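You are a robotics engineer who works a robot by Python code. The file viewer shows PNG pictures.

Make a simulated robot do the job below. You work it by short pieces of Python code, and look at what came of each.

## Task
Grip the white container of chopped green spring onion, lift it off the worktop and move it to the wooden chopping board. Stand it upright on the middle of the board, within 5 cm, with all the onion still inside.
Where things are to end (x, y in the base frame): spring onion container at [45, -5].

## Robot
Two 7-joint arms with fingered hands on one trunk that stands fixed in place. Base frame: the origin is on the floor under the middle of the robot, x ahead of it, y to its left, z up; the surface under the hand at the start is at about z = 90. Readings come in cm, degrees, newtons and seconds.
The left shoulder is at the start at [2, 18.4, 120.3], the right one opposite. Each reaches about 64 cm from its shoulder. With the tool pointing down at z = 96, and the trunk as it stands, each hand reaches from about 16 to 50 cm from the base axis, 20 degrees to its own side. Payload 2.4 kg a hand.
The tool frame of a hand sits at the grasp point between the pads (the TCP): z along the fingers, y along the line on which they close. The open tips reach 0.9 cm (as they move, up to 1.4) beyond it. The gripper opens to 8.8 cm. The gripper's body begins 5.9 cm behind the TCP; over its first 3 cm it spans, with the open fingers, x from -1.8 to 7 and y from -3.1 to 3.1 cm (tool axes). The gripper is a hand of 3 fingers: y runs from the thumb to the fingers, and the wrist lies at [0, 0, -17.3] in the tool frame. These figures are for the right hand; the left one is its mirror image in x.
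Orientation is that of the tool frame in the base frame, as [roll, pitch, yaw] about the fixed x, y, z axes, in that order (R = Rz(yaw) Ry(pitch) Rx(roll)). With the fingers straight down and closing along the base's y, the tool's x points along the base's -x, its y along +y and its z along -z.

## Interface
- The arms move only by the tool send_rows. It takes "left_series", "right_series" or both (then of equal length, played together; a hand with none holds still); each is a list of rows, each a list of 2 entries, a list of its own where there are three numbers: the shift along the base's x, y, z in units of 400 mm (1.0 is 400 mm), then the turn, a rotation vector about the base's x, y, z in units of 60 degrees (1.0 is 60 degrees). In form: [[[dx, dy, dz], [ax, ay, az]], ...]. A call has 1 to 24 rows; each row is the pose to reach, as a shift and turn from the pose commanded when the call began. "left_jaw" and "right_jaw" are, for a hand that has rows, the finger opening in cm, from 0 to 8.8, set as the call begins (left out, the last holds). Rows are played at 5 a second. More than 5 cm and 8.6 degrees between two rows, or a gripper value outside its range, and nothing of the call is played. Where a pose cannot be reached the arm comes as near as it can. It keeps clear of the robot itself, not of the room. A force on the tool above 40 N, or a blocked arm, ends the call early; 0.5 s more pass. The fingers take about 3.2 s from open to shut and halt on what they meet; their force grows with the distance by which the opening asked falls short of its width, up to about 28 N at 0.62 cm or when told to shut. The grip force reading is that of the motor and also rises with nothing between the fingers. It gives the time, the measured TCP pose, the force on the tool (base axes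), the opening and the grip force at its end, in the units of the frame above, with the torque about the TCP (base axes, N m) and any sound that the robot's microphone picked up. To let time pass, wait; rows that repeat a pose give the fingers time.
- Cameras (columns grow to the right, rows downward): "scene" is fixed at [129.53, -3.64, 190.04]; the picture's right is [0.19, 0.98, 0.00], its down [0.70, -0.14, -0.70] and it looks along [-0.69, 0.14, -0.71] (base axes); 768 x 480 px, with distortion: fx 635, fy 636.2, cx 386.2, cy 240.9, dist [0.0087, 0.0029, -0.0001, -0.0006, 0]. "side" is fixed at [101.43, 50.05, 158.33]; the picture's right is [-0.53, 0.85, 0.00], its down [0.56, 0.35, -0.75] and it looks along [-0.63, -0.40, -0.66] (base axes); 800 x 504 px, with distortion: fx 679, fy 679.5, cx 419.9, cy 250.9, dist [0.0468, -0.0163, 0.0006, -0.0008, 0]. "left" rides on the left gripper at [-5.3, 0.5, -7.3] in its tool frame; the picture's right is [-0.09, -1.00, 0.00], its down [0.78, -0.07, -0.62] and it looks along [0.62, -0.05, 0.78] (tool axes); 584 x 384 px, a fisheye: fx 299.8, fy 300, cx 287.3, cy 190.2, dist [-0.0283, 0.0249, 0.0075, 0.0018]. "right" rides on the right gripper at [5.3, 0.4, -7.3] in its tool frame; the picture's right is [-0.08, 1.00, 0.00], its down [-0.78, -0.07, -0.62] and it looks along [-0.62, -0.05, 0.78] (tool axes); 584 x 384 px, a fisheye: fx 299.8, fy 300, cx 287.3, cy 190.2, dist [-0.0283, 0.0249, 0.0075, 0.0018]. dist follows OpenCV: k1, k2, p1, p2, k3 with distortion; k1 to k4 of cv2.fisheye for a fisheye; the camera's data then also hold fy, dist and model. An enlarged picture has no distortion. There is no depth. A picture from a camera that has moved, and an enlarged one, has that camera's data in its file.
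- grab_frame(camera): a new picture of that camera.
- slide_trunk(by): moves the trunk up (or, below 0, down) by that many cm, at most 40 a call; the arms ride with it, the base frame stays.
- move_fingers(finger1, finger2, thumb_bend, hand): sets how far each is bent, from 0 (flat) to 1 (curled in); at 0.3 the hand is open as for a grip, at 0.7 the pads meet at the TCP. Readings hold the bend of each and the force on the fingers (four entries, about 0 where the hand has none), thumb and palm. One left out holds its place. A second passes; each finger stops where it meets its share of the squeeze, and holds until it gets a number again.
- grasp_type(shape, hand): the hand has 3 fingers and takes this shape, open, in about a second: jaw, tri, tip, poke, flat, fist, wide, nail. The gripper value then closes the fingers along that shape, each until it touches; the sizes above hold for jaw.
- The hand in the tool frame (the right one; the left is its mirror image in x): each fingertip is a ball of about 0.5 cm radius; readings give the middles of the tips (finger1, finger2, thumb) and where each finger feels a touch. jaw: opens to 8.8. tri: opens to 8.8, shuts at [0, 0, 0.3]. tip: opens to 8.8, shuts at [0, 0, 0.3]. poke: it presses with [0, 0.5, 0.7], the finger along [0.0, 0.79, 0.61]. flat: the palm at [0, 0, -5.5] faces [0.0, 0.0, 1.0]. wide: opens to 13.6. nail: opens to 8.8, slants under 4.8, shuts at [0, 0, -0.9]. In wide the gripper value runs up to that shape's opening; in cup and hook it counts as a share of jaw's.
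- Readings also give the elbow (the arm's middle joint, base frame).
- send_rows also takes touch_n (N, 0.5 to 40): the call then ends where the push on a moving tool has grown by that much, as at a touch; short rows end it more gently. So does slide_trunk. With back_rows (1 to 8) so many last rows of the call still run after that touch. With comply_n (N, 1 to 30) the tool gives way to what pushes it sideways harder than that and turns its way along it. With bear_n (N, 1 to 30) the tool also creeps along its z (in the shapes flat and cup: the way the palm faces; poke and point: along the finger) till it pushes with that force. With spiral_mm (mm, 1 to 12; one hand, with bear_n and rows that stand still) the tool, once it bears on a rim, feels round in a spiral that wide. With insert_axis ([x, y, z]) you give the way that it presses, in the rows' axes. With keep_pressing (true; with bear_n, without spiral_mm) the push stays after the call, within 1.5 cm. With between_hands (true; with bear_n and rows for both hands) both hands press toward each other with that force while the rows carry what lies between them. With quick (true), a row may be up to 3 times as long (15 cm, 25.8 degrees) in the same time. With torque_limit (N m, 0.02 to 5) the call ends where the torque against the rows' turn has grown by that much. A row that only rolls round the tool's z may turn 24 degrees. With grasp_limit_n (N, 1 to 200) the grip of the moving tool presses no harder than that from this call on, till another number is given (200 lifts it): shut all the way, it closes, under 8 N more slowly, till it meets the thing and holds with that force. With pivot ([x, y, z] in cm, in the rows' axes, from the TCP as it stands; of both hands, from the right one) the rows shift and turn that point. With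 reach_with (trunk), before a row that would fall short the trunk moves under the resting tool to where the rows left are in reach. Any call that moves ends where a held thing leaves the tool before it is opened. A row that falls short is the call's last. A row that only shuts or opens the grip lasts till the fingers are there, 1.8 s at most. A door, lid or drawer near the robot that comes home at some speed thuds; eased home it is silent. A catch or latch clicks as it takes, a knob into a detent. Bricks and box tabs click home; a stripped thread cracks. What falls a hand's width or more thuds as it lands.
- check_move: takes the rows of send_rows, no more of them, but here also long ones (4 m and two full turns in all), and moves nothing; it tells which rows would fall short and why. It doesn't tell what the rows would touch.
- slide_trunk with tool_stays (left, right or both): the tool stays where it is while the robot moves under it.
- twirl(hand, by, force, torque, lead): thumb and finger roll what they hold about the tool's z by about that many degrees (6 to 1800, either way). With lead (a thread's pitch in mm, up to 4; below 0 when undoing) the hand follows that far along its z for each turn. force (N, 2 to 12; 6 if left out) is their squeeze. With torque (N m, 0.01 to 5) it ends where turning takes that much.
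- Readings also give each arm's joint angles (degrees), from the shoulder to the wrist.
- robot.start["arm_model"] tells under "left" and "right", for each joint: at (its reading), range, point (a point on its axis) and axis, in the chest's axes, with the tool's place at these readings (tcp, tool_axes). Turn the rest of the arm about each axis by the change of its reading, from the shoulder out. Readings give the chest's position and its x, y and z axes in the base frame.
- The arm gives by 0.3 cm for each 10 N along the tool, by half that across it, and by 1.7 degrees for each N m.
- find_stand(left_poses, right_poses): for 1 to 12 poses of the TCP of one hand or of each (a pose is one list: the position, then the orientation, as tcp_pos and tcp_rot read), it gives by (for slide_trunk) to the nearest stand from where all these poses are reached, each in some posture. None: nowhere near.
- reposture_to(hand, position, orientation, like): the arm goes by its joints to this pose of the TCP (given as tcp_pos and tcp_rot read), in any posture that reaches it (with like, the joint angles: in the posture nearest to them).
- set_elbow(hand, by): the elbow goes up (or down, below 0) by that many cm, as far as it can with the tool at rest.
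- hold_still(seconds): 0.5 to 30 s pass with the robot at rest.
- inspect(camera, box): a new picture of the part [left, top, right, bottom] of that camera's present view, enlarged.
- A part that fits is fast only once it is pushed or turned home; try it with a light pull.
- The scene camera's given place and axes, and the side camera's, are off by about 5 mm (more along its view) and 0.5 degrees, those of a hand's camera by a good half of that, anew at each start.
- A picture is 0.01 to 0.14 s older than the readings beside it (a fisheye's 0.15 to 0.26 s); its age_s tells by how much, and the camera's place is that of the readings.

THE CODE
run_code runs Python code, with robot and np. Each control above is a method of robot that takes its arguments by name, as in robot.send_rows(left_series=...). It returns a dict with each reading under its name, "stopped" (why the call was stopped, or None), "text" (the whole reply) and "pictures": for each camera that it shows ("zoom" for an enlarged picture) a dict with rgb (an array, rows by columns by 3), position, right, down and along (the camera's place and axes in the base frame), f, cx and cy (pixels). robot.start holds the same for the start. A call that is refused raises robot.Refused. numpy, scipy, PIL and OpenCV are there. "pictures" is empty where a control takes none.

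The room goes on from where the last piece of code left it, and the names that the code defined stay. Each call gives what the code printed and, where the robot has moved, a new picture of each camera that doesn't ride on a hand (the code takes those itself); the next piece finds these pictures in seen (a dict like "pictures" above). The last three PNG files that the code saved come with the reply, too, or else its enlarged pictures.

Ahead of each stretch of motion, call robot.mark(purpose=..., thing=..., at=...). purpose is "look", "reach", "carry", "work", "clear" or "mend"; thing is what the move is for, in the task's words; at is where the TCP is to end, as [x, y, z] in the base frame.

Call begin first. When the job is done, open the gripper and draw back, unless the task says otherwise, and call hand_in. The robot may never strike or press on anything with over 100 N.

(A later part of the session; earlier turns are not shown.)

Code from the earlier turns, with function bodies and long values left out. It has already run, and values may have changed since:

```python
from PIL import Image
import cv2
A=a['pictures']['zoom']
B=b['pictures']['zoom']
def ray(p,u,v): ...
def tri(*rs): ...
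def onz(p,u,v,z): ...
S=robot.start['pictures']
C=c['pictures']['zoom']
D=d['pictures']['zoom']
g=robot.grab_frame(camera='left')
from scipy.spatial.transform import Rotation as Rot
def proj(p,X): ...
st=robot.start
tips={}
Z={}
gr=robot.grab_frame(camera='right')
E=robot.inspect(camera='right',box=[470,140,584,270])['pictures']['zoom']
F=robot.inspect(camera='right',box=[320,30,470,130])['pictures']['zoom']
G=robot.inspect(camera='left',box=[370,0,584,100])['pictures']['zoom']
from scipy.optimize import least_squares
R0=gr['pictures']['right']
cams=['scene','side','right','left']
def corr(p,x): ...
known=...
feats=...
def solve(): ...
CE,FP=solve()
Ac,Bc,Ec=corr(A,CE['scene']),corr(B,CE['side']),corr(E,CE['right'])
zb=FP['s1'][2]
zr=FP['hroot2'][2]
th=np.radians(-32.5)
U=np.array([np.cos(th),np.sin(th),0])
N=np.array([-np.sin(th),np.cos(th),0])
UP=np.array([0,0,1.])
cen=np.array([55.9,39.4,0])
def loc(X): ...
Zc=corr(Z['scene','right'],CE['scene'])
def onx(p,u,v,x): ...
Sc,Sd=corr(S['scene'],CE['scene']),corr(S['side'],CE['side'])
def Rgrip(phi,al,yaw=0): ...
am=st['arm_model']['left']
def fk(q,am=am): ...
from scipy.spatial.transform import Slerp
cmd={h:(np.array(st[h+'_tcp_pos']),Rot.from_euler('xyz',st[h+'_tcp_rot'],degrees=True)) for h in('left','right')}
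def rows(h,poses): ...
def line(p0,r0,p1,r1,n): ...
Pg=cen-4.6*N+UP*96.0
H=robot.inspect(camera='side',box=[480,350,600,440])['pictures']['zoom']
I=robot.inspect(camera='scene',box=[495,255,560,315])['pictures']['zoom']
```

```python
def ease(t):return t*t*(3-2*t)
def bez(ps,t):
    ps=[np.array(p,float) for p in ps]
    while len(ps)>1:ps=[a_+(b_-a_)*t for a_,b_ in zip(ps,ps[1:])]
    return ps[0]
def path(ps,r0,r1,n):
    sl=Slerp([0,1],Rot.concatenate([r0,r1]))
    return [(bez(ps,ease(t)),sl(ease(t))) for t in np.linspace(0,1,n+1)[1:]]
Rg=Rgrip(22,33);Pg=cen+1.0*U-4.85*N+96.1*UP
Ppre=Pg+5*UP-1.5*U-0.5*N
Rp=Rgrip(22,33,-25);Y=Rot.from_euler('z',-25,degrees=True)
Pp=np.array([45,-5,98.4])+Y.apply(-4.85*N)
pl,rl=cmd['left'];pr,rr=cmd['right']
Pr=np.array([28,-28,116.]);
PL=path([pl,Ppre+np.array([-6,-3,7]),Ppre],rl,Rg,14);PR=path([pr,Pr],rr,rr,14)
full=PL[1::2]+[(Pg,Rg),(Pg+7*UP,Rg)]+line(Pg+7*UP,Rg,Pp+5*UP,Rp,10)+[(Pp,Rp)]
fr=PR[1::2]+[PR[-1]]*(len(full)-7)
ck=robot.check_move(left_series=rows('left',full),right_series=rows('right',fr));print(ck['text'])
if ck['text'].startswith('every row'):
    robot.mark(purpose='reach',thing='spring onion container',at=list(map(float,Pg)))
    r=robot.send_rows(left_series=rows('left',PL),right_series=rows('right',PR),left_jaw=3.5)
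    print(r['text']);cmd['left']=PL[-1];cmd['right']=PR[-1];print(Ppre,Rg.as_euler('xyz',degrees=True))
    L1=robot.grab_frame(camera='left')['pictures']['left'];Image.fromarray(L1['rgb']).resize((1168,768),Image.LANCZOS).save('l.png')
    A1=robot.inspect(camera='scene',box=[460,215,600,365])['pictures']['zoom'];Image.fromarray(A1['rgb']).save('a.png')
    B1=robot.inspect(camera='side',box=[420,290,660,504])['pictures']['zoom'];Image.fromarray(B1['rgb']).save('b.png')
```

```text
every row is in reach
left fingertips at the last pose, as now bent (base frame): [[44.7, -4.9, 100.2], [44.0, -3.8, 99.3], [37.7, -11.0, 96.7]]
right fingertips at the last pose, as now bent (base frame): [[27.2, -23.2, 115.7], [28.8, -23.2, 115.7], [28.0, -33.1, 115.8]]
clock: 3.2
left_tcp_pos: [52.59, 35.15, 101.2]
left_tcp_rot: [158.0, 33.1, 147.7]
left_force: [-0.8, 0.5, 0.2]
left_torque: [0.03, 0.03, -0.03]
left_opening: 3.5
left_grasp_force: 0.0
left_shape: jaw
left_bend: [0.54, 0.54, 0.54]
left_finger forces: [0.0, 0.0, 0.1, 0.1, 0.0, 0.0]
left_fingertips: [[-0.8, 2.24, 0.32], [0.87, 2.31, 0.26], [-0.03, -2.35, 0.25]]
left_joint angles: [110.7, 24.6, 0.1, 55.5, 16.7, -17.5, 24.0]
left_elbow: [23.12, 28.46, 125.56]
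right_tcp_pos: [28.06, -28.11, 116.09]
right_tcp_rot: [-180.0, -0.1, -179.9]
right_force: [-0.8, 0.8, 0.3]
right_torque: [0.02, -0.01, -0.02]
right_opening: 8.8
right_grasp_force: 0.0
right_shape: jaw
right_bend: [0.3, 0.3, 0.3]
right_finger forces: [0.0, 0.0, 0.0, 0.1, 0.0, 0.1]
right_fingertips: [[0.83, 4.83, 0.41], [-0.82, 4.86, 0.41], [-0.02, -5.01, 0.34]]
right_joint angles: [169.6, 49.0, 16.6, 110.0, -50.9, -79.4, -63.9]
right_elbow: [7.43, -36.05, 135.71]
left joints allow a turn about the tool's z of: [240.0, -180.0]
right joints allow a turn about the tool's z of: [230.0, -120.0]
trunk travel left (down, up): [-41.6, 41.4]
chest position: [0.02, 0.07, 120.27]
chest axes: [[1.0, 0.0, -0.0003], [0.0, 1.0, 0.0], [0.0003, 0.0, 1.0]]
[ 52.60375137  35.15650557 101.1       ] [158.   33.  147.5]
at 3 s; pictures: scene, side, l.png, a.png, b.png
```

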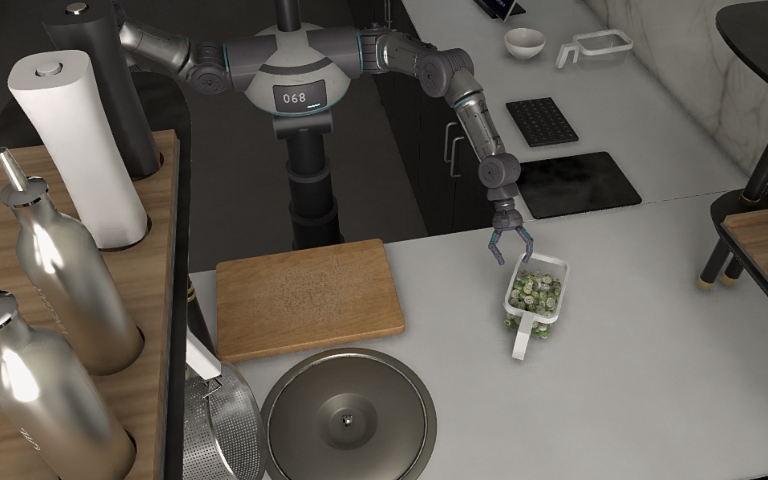

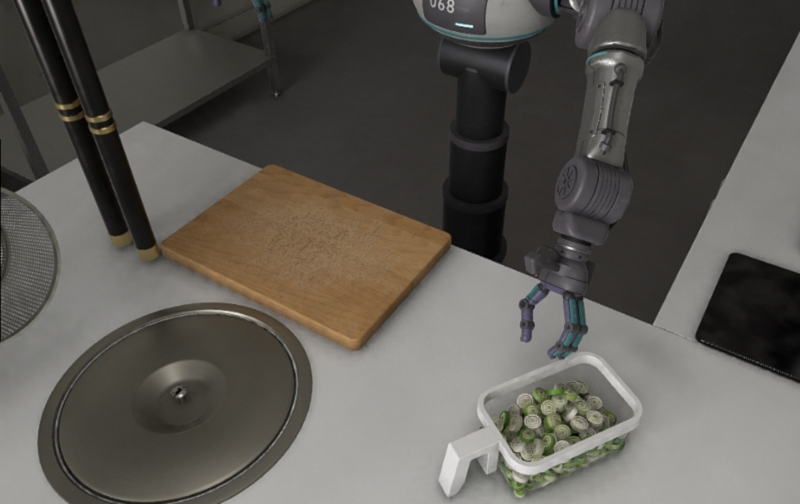

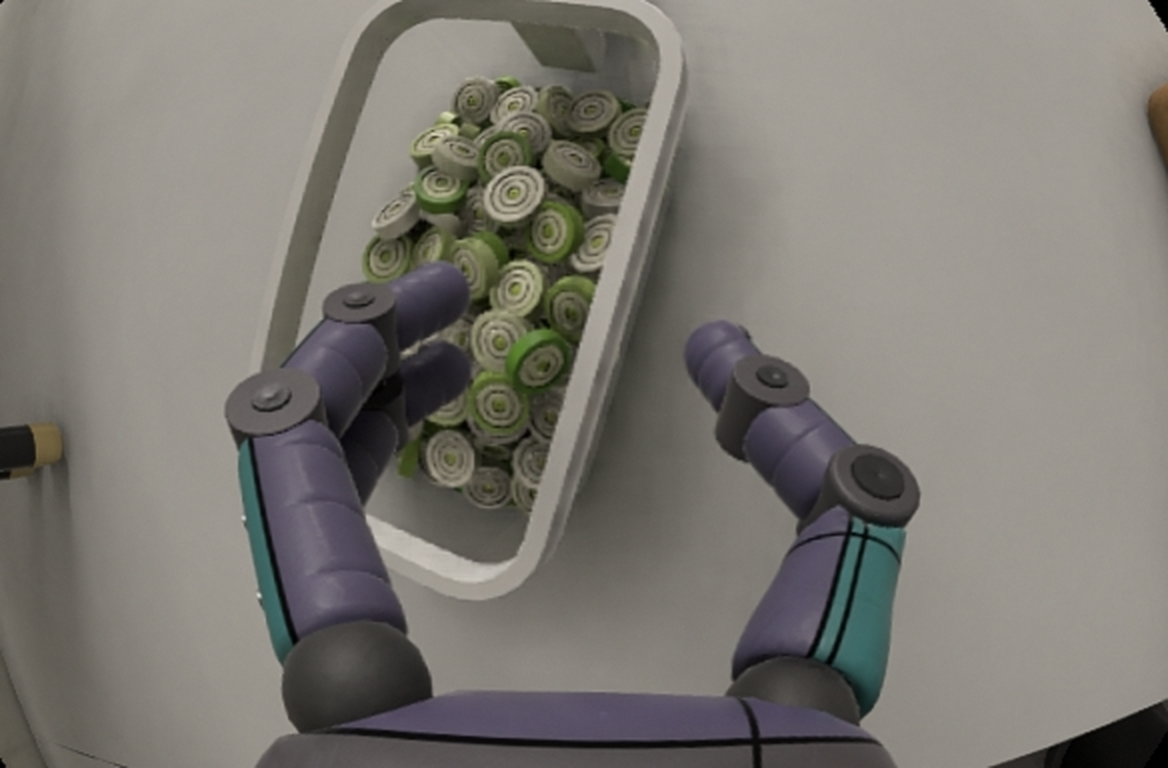

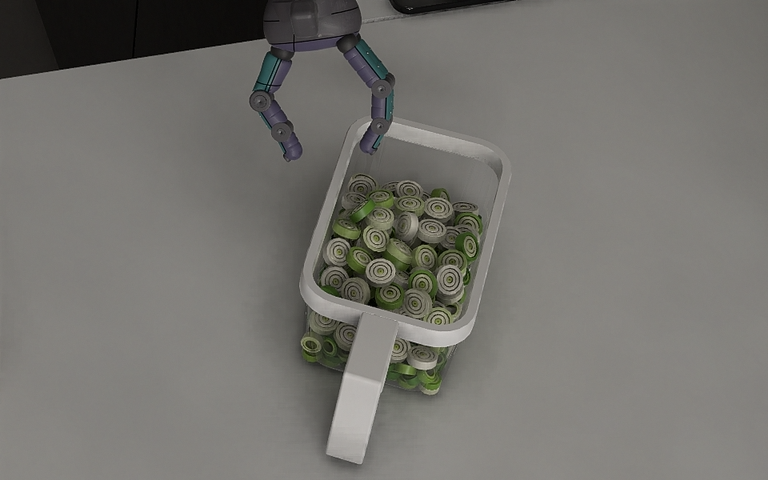

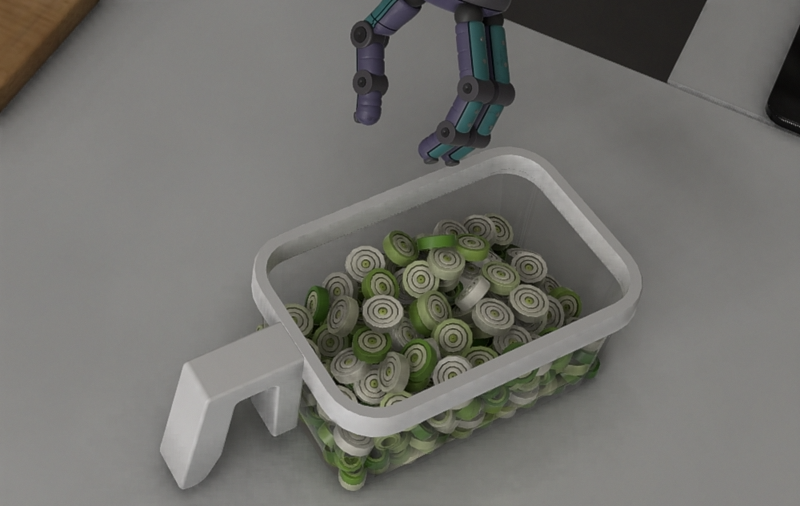

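```python
def tipsof(r,h='left'):
    return Rot.from_euler('xyz',r[h+'_tcp_rot'],degrees=True).apply(r[h+'_fingertips'])+r[h+'_tcp_pos']
t1=tipsof(r)
print(t1,tri(ray(corr(A1,CE['scene']),292,150),ray(corr(B1,CE['side']),367,113)),tri(ray(corr(A1,CE['scene']),369,145),ray(corr(B1,CE['side']),430,149)))
known+=[('scene',A1,(292,150),t1[2]),('side',B1,(367,113),t1[2]),('scene',A1,(369,145),t1[0]),('side',B1,(430,149),t1[0]),('left',L1,(359,176.5),t1[2]),('left',L1,(219,147),t1[0]),('left',L1,(220.5,184.5),t1[1])]
feats['o1']=[('scene',A,(345,221)),('side',B,(379,267)),('left',L1,(256.3,96.8))]
feats['o2']=[('scene',A,(340,186)),('side',B,(425,226)),('left',L1,(257.3,144.3))]
feats['o3']=[('scene',A,(322,209)),('side',B,(378,234)),('left',L1,(274.3,114.8))]
CE,FP=solve()
Ac,Bc,Lc=corr(A,CE['scene']),corr(B,CE['side']),corr(L1,CE['left'])
for z in(97.0,97.2,97.4):
    print(z,'A',[loc(onz(Ac,*uv,z))[:2] for uv in[(310,78),(261,222)]],'B',[loc(onz(Bc,*uv,z))[:2] for uv in[(250,174),(500,72)]],'L outer',[loc(onz(Lc,u/2,v/2,z))[:2] for u,v in[(665,150),(553,510)]],'L inner',[loc(onz(Lc,u/2,v/2,z))[:2] for u,v in[(637,150),(531,510)]])
h0=robot.grab_frame(camera='left');print(h0['text'])
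```

```text
[[ 54.07993979  36.80701687 102.0912769 ]
 [ 52.88231391  37.61431782 101.24785683]
 [ 52.0103493   33.04947609 100.2847381 ]] (array([ 51.69,  33.1 , 100.13]), [np.float64(0.01), np.float64(0.01)]) (array([ 53.76,  36.95, 101.98]), [np.float64(0.05), np.float64(0.05)])
cost 15.700191547768746
scene [-0.52  0.01 -0.98  0.07 -0.28  0.74]
side [-0.08 -0.15  0.75 -0.07  0.16  0.11]
right [ 0.24 -0.29 -0.13  0.17  0.11  0.07]
left [-0.12  0.01 -0.55  0.18  0.23 -0.16]
s1 [35.82  8.13 92.37] [0.14 0.09 0.16]
s2 [37.49  2.56 92.32] [0.14 0.1  0.16]
knob [73.74 -1.2  90.79] [0.14 0.12 0.2 ]
hbend [66.35 31.66 97.27] [0.14 0.1  0.19]
hbend2 [67.46 33.41 97.33] [0.14 0.1  0.19]
htip [67.28 31.17 90.83] [0.14 0.1  0.2 ]
htip2 [68.39 32.89 90.89] [0.2  0.11 0.32]
hroot2 [63.61 35.86 97.5 ] [0.22 0.11 0.3 ]
o1 [57.98 37.27 94.97] [0.11 0.09 0.17]
o2 [55.32 37.96 94.83] [0.11 0.09 0.18]
o3 [56.61 36.53 94.74] [0.11 0.09 0.17]
97.0 A [array([-5.37, -4.89]), array([ 6.35, -4.98])] B [array([ 6.  , -5.13]), array([-5.33, -5.16])] L outer [array([ 4.45, -4.98]), array([-4.58, -4.86])] L inner [array([ 4.29, -4.33]), array([-4.79, -4.33])]
97.2 A [array([-5.17, -4.87]), array([ 6.51, -4.96])] B [array([ 6.09, -5.  ]), array([-5.21, -5.04])] L outer [array([ 4.38, -5.02]), array([-4.51, -4.9 ])] L inner [array([ 4.23, -4.38]), array([-4.72, -4.38])]
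97.4 A [array([-4.98, -4.86]), array([ 6.68, -4.94])] B [array([ 6.18, -4.87]), array([-5.09, -4.91])] L outer [array([ 4.32, -5.06]), array([-4.45, -4.95])] L inner [array([ 4.17, -4.44]), array([-4.65, -4.43])]
taken
at 3 s; pictures: none, as the robot has not moved
```

```python
def brief(r):
    for k in('stopped','clock','left_tcp_pos','left_tcp_rot','left_force','left_torque','left_opening','left_grasp_force','left_bend','left_finger forces','left_fingertips','left_joint angles'):print(k,r.get(k))
    print([l for l in r['text'].splitlines() if not l.startswith(('right','chest','trunk','clock','left_t','left_f','left_o','left_g','left_b','left_j','left_s'))])
def shots(ba,bb):
    L=robot.grab_frame(camera='left')['pictures']['left'];Image.fromarray(L['rgb']).resize((1168,768),Image.LANCZOS).save('l.png')
    A_=robot.inspect(camera='scene',box=ba)['pictures']['zoom'];Image.fromarray(A_['rgb']).save('a.png')
    B_=robot.inspect(camera='side',box=bb)['pictures']['zoom'];Image.fromarray(B_['rgb']).save('b.png')
    return corr(L,CE['left']),corr(A_,CE['scene']),corr(B_,CE['side'])
Pg=cen+1.2*U-4.72*N+96.15*UP
PL=path([Ppre,Pg+2.5*UP,Pg],Rg,Rg,8)
robot.mark(purpose='reach',thing='spring onion container',at=list(map(float,Pg)))
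r=robot.send_rows(left_series=rows('left',PL),touch_n=4);brief(r);cmd['left']=PL[-1];print(Pg,[loc(t) for t in tipsof(r)])
L2,A2,B2=shots([470,235,610,375],[420,330,660,504])
```

```text
stopped None
clock 6.1
left_tcp_pos [54.59, 34.88, 96.35]
left_tcp_rot [158.1, 33.1, 147.8]
left_force [0.6, -0.7, 0.4]
left_torque [-0.02, 0.0, 0.01]
left_opening 3.5
left_grasp_force 0.0
left_bend [0.54, 0.54, 0.54]
left_finger forces [0.1, 0.0, 0.1, 0.0, 0.1, 0.0]
left_fingertips [[-0.8, 2.24, 0.32], [0.87, 2.31, 0.26], [-0.03, -2.35, 0.25]]
left_joint angles [92.4, 21.9, 3.6, 32.7, 18.9, -23.5, 26.2]
['left_elbow: [24.25, 27.11, 118.8]', "left joints allow a turn about the tool's z of: [230.0, -160.0]"]
[54.37601558 34.77443285 96.15      ] [array([ 1.69, -2.32, 97.24]), array([ 0.24, -2.28, 96.39]), array([ 1.97, -6.6 , 95.44])]
at 6 s; pictures: scene, side, l.png, a.png, b.png
```

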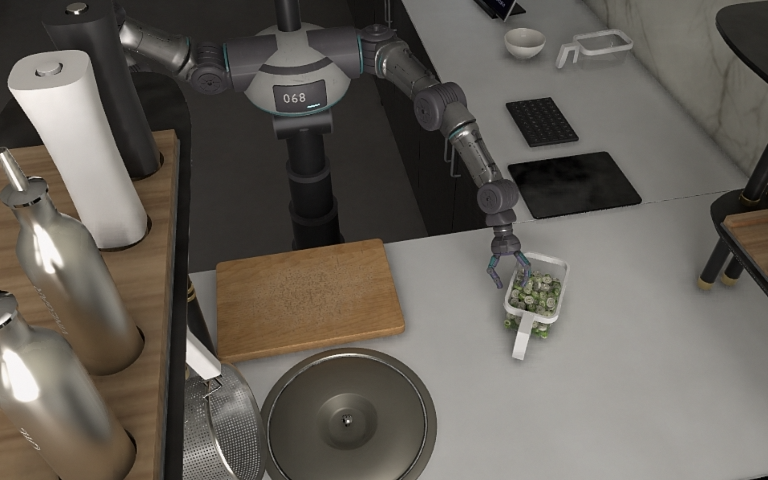

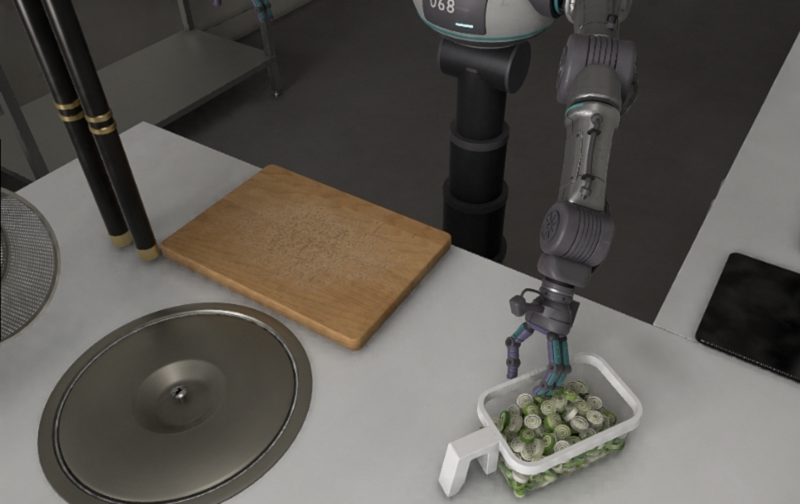

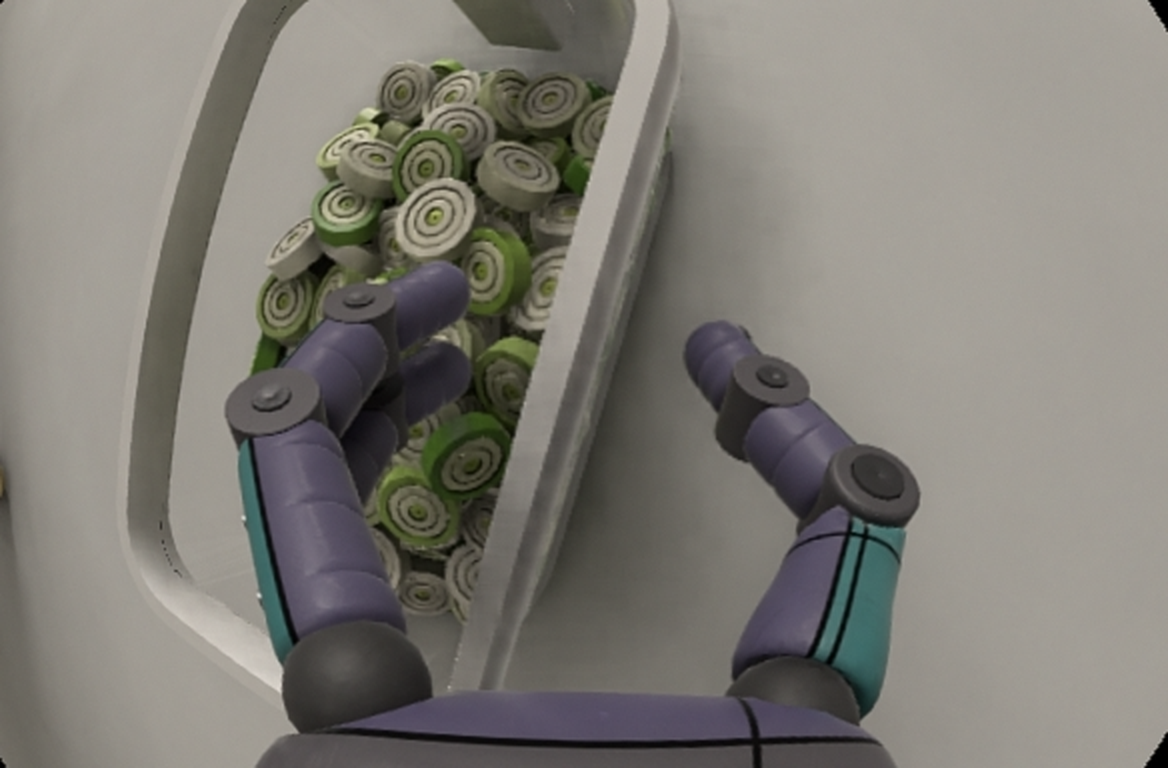

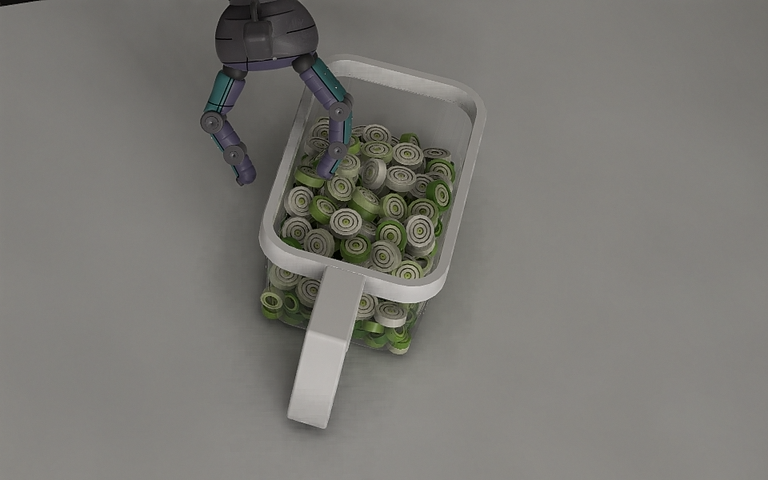

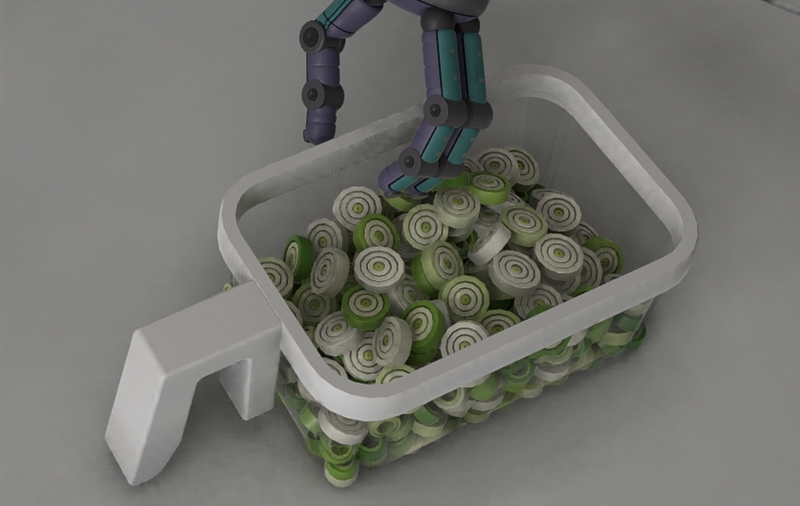

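```python
Pg2=Pg-0.35*UP-0.12*N
PL=line(Pg,Rg,Pg2,Rg,3)+[(Pg2,Rg)]*6
r=robot.send_rows(left_series=rows('left',PL),left_jaw=0,grasp_limit_n=20);brief(r);cmd['left']=PL[-1];print(Pg2,[loc(t) for t in tipsof(r)])
L3,A3,B3=shots([470,235,610,375],[420,330,660,504])
```

```text
stopped None
clock 9.1
left_tcp_pos [54.28, 34.64, 95.91]
left_tcp_rot [158.1, 33.0, 147.7]
left_force [-0.9, 0.1, -0.2]
left_torque [0.02, -0.03, 0.02]
left_opening 0.25
left_grasp_force 19.5
left_bend [0.7, 0.7, 0.73]
left_finger forces [7.7, 7.2, 0.1, 0.0, 16.9, 0.0]
left_fingertips [[-0.81, 0.6, 0.31], [0.74, 0.57, 0.18], [0.04, -0.3, 0.14]]
left_joint angles [92.8, 21.9, 3.9, 34.5, 18.9, -22.0, 25.7]
['left_mean force: [0.12, 0.56, -0.01]', 'left_elbow: [24.47, 27.2, 118.68]', "left joints allow a turn about the tool's z of: [230.0, -160.0]"]
[54.31153963 34.67322587 95.8       ] [array([ 1.9 , -4.21, 96.3 ]), array([ 0.54, -4.29, 95.55]), array([ 1.29, -5.11, 95.69])]
at 10 s; pictures: scene, side, l.png, a.png, b.png
```

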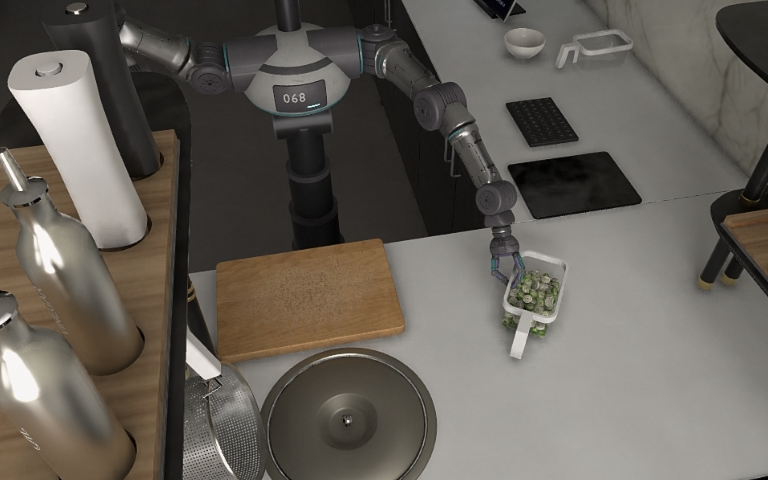

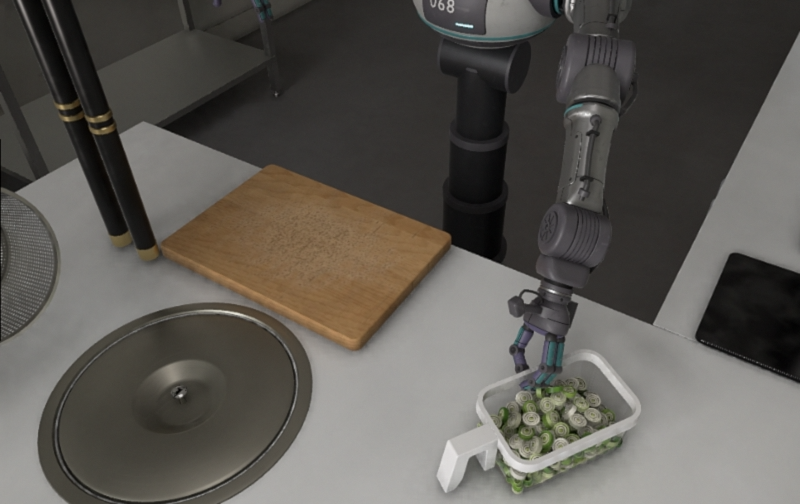

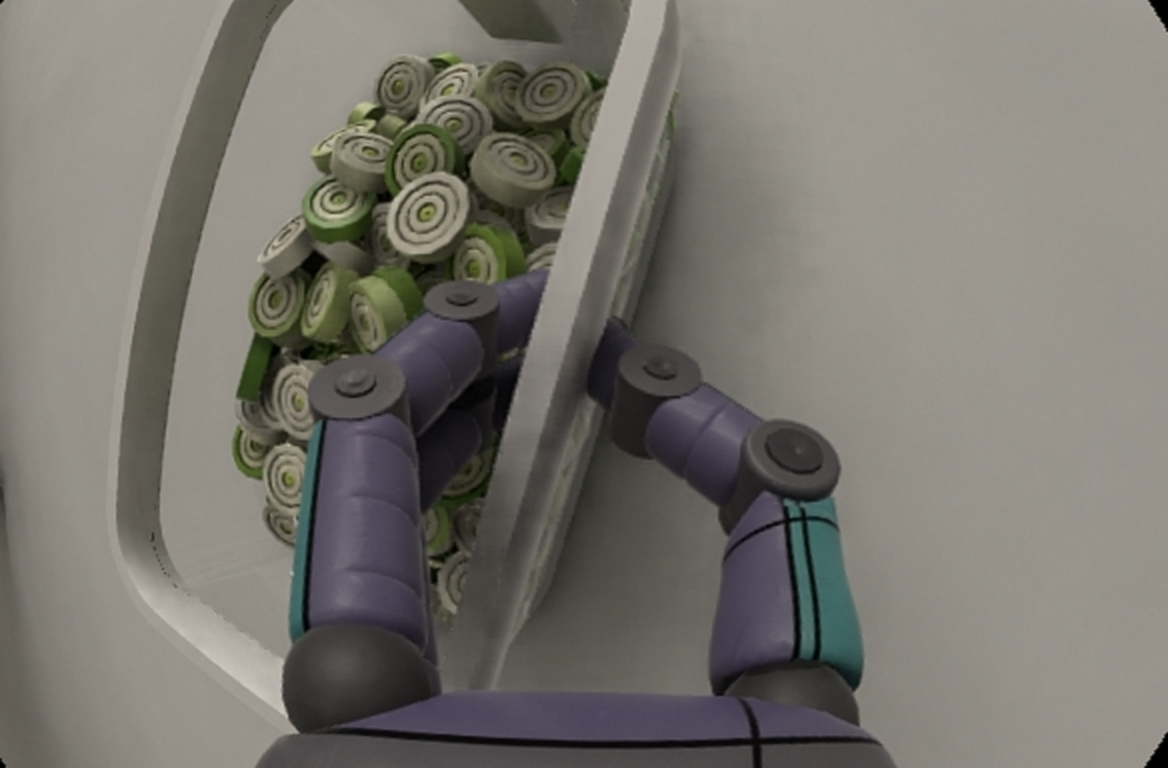

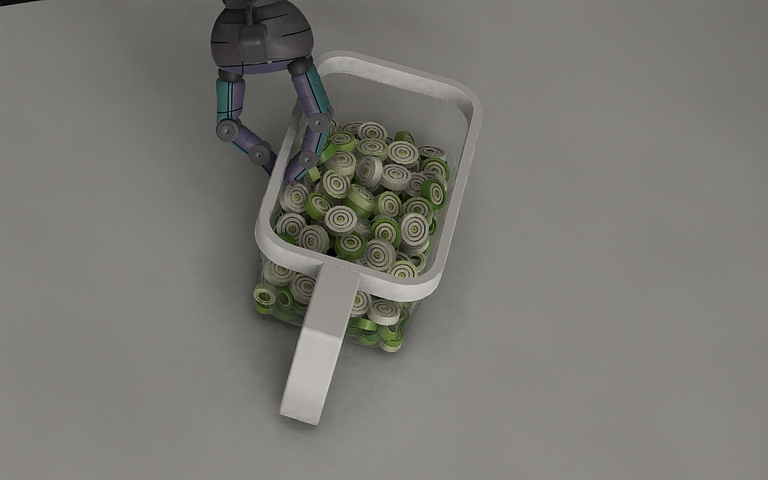

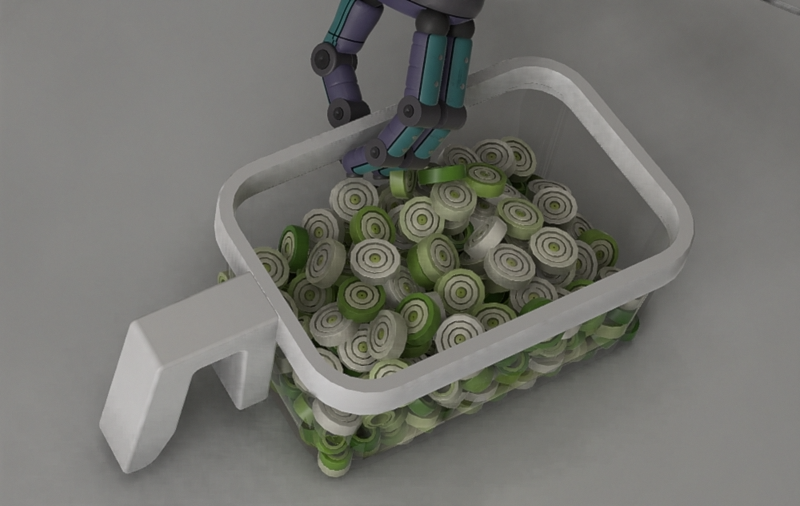

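```python
P1=Pg2+np.array([-0.3,-0.3,4.0])
PL=path([Pg2,Pg2+2*UP,P1],Rg,Rg,7)
robot.mark(purpose='carry',thing='spring onion container',at=list(map(float,Pp)))
r=robot.send_rows(left_series=rows('left',PL));brief(r);cmd['left']=PL[-1];print([loc(t) for t in tipsof(r)])
L4,A4,B4=shots([470,225,610,365],[420,310,660,490])
```

```text
stopped None
clock 11.6
left_tcp_pos [53.84, 34.45, 99.91]
left_tcp_rot [158.3, 33.0, 147.9]
left_force [0.5, 0.5, -2.5]
left_torque [-0.09, 0.08, 0.0]
left_opening 0.29
left_grasp_force 19.6
left_bend [0.68, 0.69, 0.73]
left_finger forces [9.7, 8.9, 0.1, 0.0, 19.3, 0.0]
left_fingertips [[-0.79, 0.69, 0.31], [0.84, 0.7, 0.29], [0.05, -0.21, 0.04]]
left_joint angles [104.5, 22.1, 0.5, 46.8, 17.6, -20.5, 26.6]
['left_elbow: [24.15, 27.39, 123.23]', "left joints allow a turn about the tool's z of: [240.0, -170.0]"]
[array([  1.6 ,  -4.52, 100.31]), array([ 0.22, -4.53, 99.44]), array([ 0.94, -5.46, 99.79])]
at 12 s; pictures: scene, side, l.png, a.png, b.png
```

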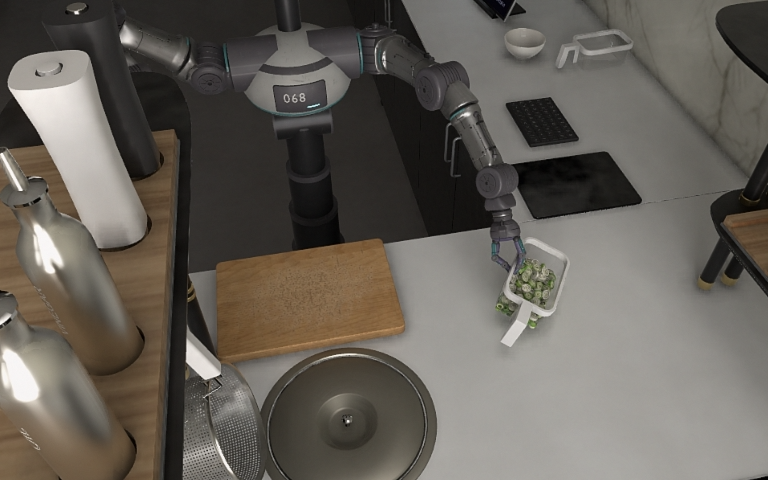

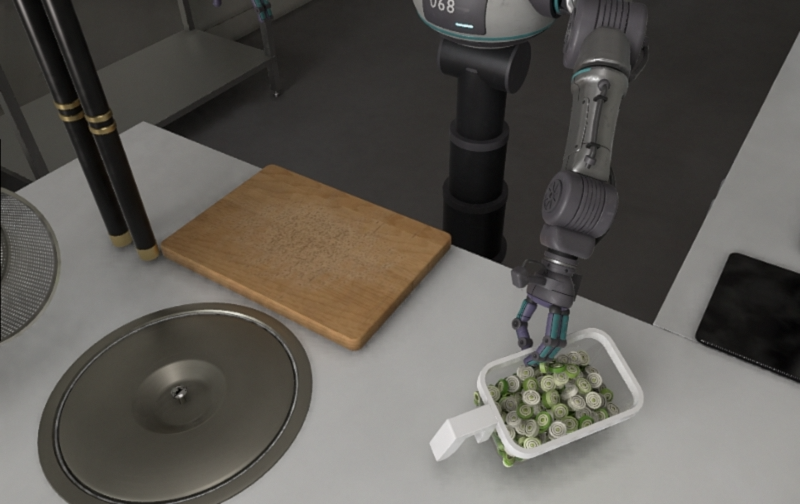

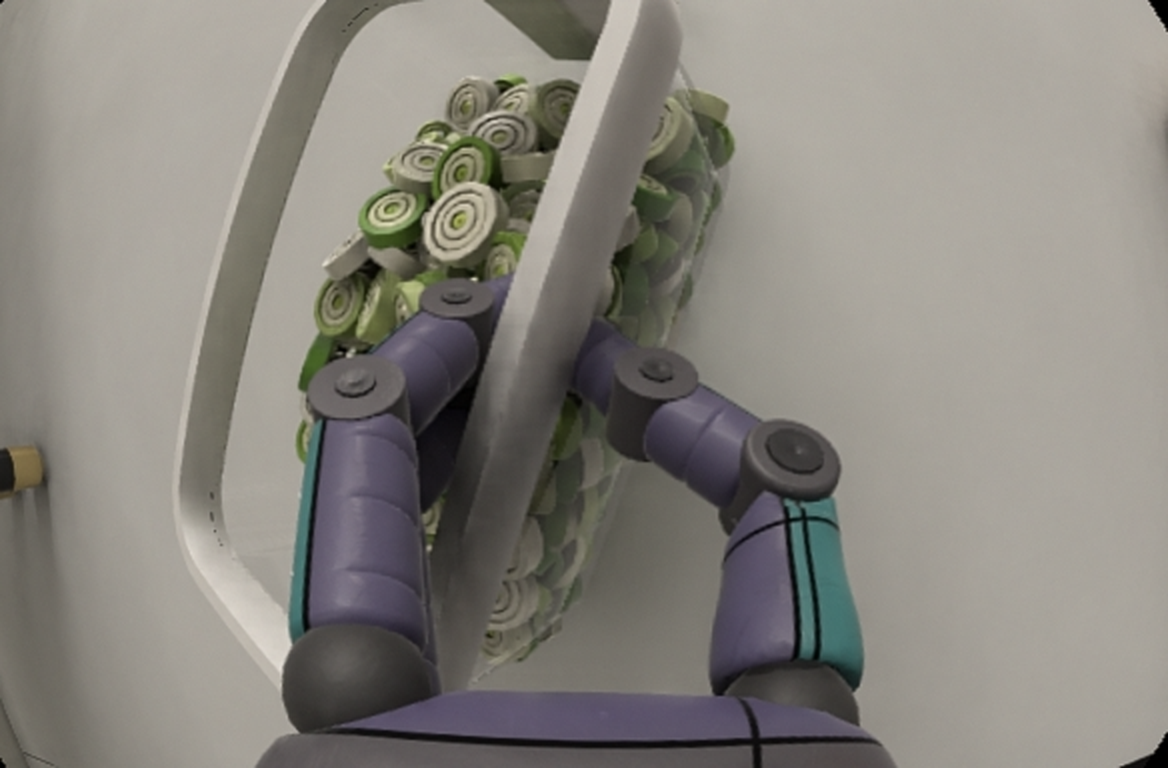

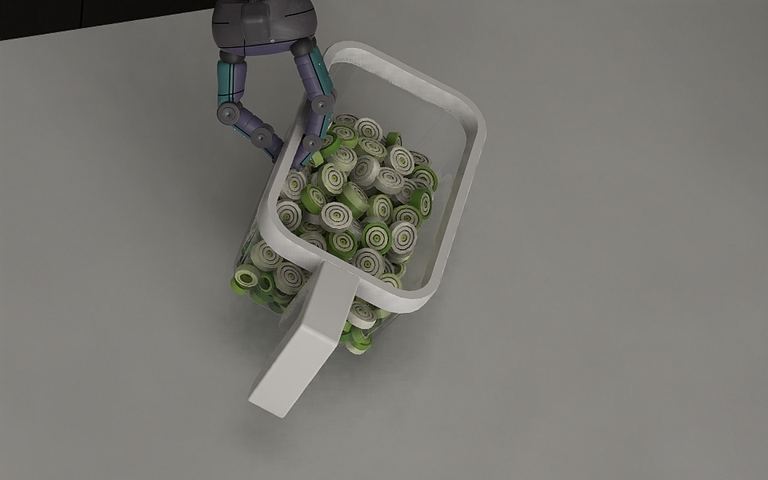

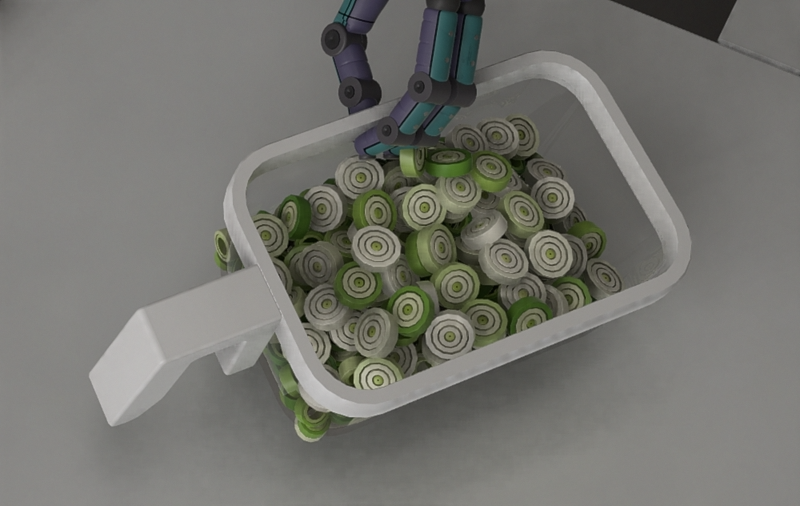

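```python
ref=[tri(ray(Ac,*pa),ray(Bc,*pb))[0] for pa,pb in[((307,331),(135,329)),((347,340),(165,376)),((288,417),(106,440)),((326,428),(133,485)),((398,347),(341,474)),((345,221),(379,267)),((340,186),(425,226)),((299,201),(357,207)),((421,231),(464,341))]]
now=[tri(ray(A4,*pa),ray(B4,*pb)) for pa,pb in[((301,323),(141,308)),((338,343),(166,364)),((249,400),(89,376)),((284,418),(112,426)),((357,346),(311,429)),((337,214),(376,246)),((332,178),(424,207)),((293,183),(359,177)),((404,238),(449,336))]]
print([e for _,e in now]);now=np.array([x for x,_ in now]);ref=np.array(ref)
def rigid(a_,b_):
    R,_=Rot.align_vectors(b_-b_.mean(0),a_-a_.mean(0));t=b_.mean(0)-R.apply(a_.mean(0))
    print('res',np.linalg.norm(R.apply(a_)+t-b_,axis=1).round(2));return R,t
Rs,ts=rigid(ref,now);v=np.degrees(Rs.as_rotvec());print('rot u,n,z',v@U,v@N,v[2])
c0=cen+0.3*U+0.1*N
for su in(-7,7):
    for sn in(-4.2,4.2):print(su,sn,(Rs.apply(c0+su*U+sn*N+90*UP)+ts).round(2))
print('grip point now',loc(Rs.inv().apply(np.array(r['left_tcp_pos'])-ts)),[loc(Rs.inv().apply(t-ts)) for t in tipsof(r)])
g5=robot.grab_frame(camera='left');L5=g5['pictures']['left']
fl=cv2.calcOpticalFlowFarneback(cv2.cvtColor(L4['rgb'],cv2.COLOR_RGB2GRAY),cv2.cvtColor(L5['rgb'],cv2.COLOR_RGB2GRAY),None,.5,3,21,5,7,1.5,0)
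print('flow',np.median(fl[45:125,200:260].reshape(-1,2),0))
Zl=robot.inspect(camera='left',box=[170,110,370,270])['pictures']['zoom'];Image.fromarray(Zl['rgb']).save('l.png')
Za=robot.inspect(camera='scene',box=[485,235,545,290])['pictures']['zoom'];Image.fromarray(Za['rgb']).save('a.png')
Zb=robot.inspect(camera='side',box=[500,320,590,385])['pictures']['zoom'];Image.fromarray(Zb['rgb']).save('b.png')
```

```text
[[np.float64(0.04), np.float64(0.04)], [np.float64(0.03), np.float64(0.03)], [np.float64(0.02), np.float64(0.02)], [np.float64(0.02), np.float64(0.02)], [np.float64(0.01), np.float64(0.01)], [np.float64(0.04), np.float64(0.04)], [np.float64(0.02), np.float64(0.02)], [np.float64(0.05), np.float64(0.05)], [np.float64(0.0), np.float64(0.0)]]
res [0.12 0.19 0.08 0.05 0.15 0.2  0.17 0.16 0.15]
rot u,n,z -16.872719174776417 -0.07507610801794967 -2.3021335473200217
-7 -4.2 [46.81 38.08 94.15]
-7 4.2 [51.41 44.68 91.71]
7 -4.2 [58.31 30.1  94.25]
7 4.2 [62.91 36.7  91.81]
grip point now [ 1.18 -4.78 95.76] [array([ 1.83, -4.14, 96.37]), array([ 0.45, -3.95, 95.53]), array([ 1.21, -4.91, 95.59])]
flow [0.58331394 1.0689435 ]
at 16 s; pictures: l.png, a.png, b.png
```

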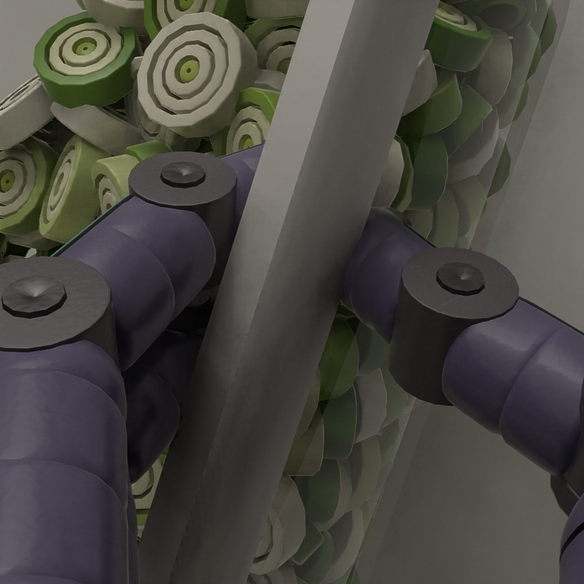

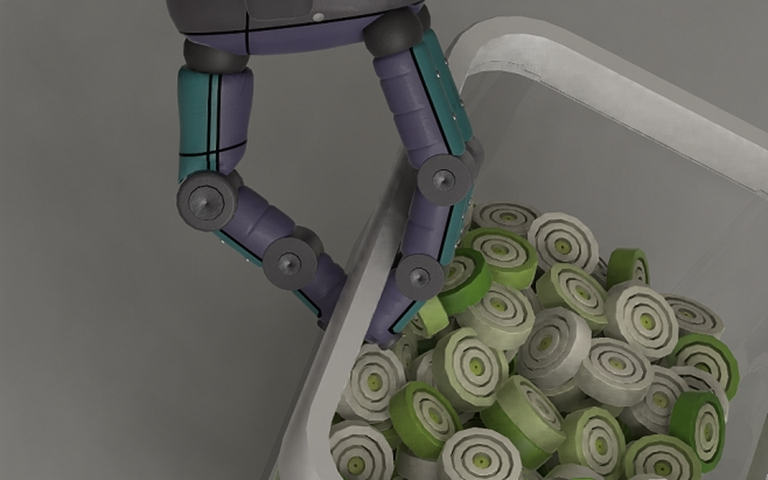

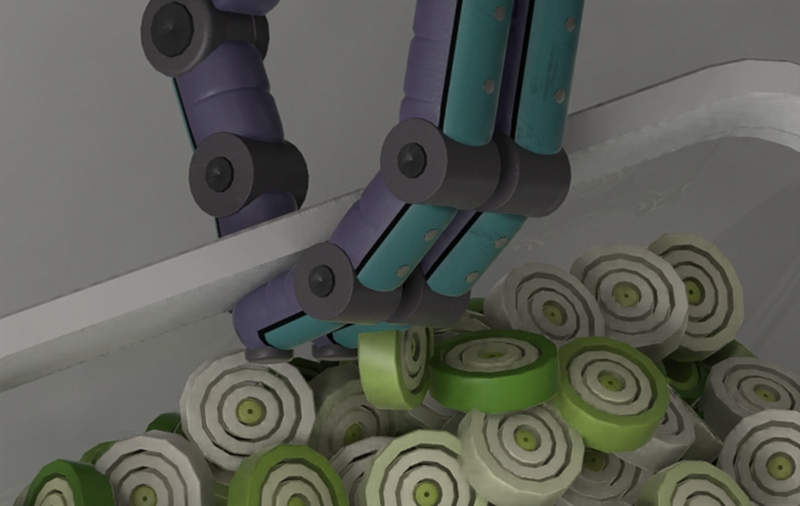

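```python
Y=Rot.from_euler('z',-22,degrees=True);Y2=Rot.from_euler('z',-24,degrees=True)
U2,N2=Y2.apply(U),Y2.apply(N)
Rp=Y*Rot.from_rotvec(U*np.radians(14))*Rg
Pp=np.array([45,-5,98.1])+0.2*U2-4.9*N2
P2=Pp+3.9*UP
PL=path([P1,P1+np.array([-2.5,-4,7]),P2+np.array([3,9,4]),P2],Rg,Rp,19)
ck=robot.check_move(left_series=rows('left',PL+[(Pp,Rp),(Pp+8*UP-3*N2,Rp)]));print(ck['text'])
if ck['text'].startswith('every row'):
    robot.mark(purpose='carry',thing='spring onion container',at=list(map(float,Pp)))
    r=robot.send_rows(left_series=rows('left',PL),grasp_limit_n=27);brief(r);cmd['left']=PL[-1]
    L6,A6,B6=shots([235,205,375,345],[215,130,405,290])
```

```text
every row is in reach
left fingertips at the last pose, as now bent (base frame): [[39.5, -9.7, 106.7], [38.8, -8.4, 105.9], [38.4, -9.6, 106.1]]
stopped None
clock 23.8
left_tcp_pos [40.92, -7.81, 102.15]
left_tcp_rot [141.4, 31.8, 116.6]
left_force [1.4, 0.2, -3.0]
left_torque [-0.09, 0.13, 0.02]
left_opening 0.29
left_grasp_force 26.7
left_bend [0.68, 0.69, 0.73]
left_finger forces [12.4, 11.5, 0.1, 0.0, 26.0, 0.0]
left_fingertips [[-0.79, 0.69, 0.31], [0.84, 0.59, 0.26], [0.05, -0.21, 0.04]]
left_joint angles [121.3, -22.6, 39.2, 89.1, 65.1, 43.5, -9.6]
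['left_elbow: [21.56, 7.9, 129.68]', "left joints allow a turn about the tool's z of: [160.0, -270.0]"]
at 24 s; pictures: scene, side, l.png, a.png, b.png
```

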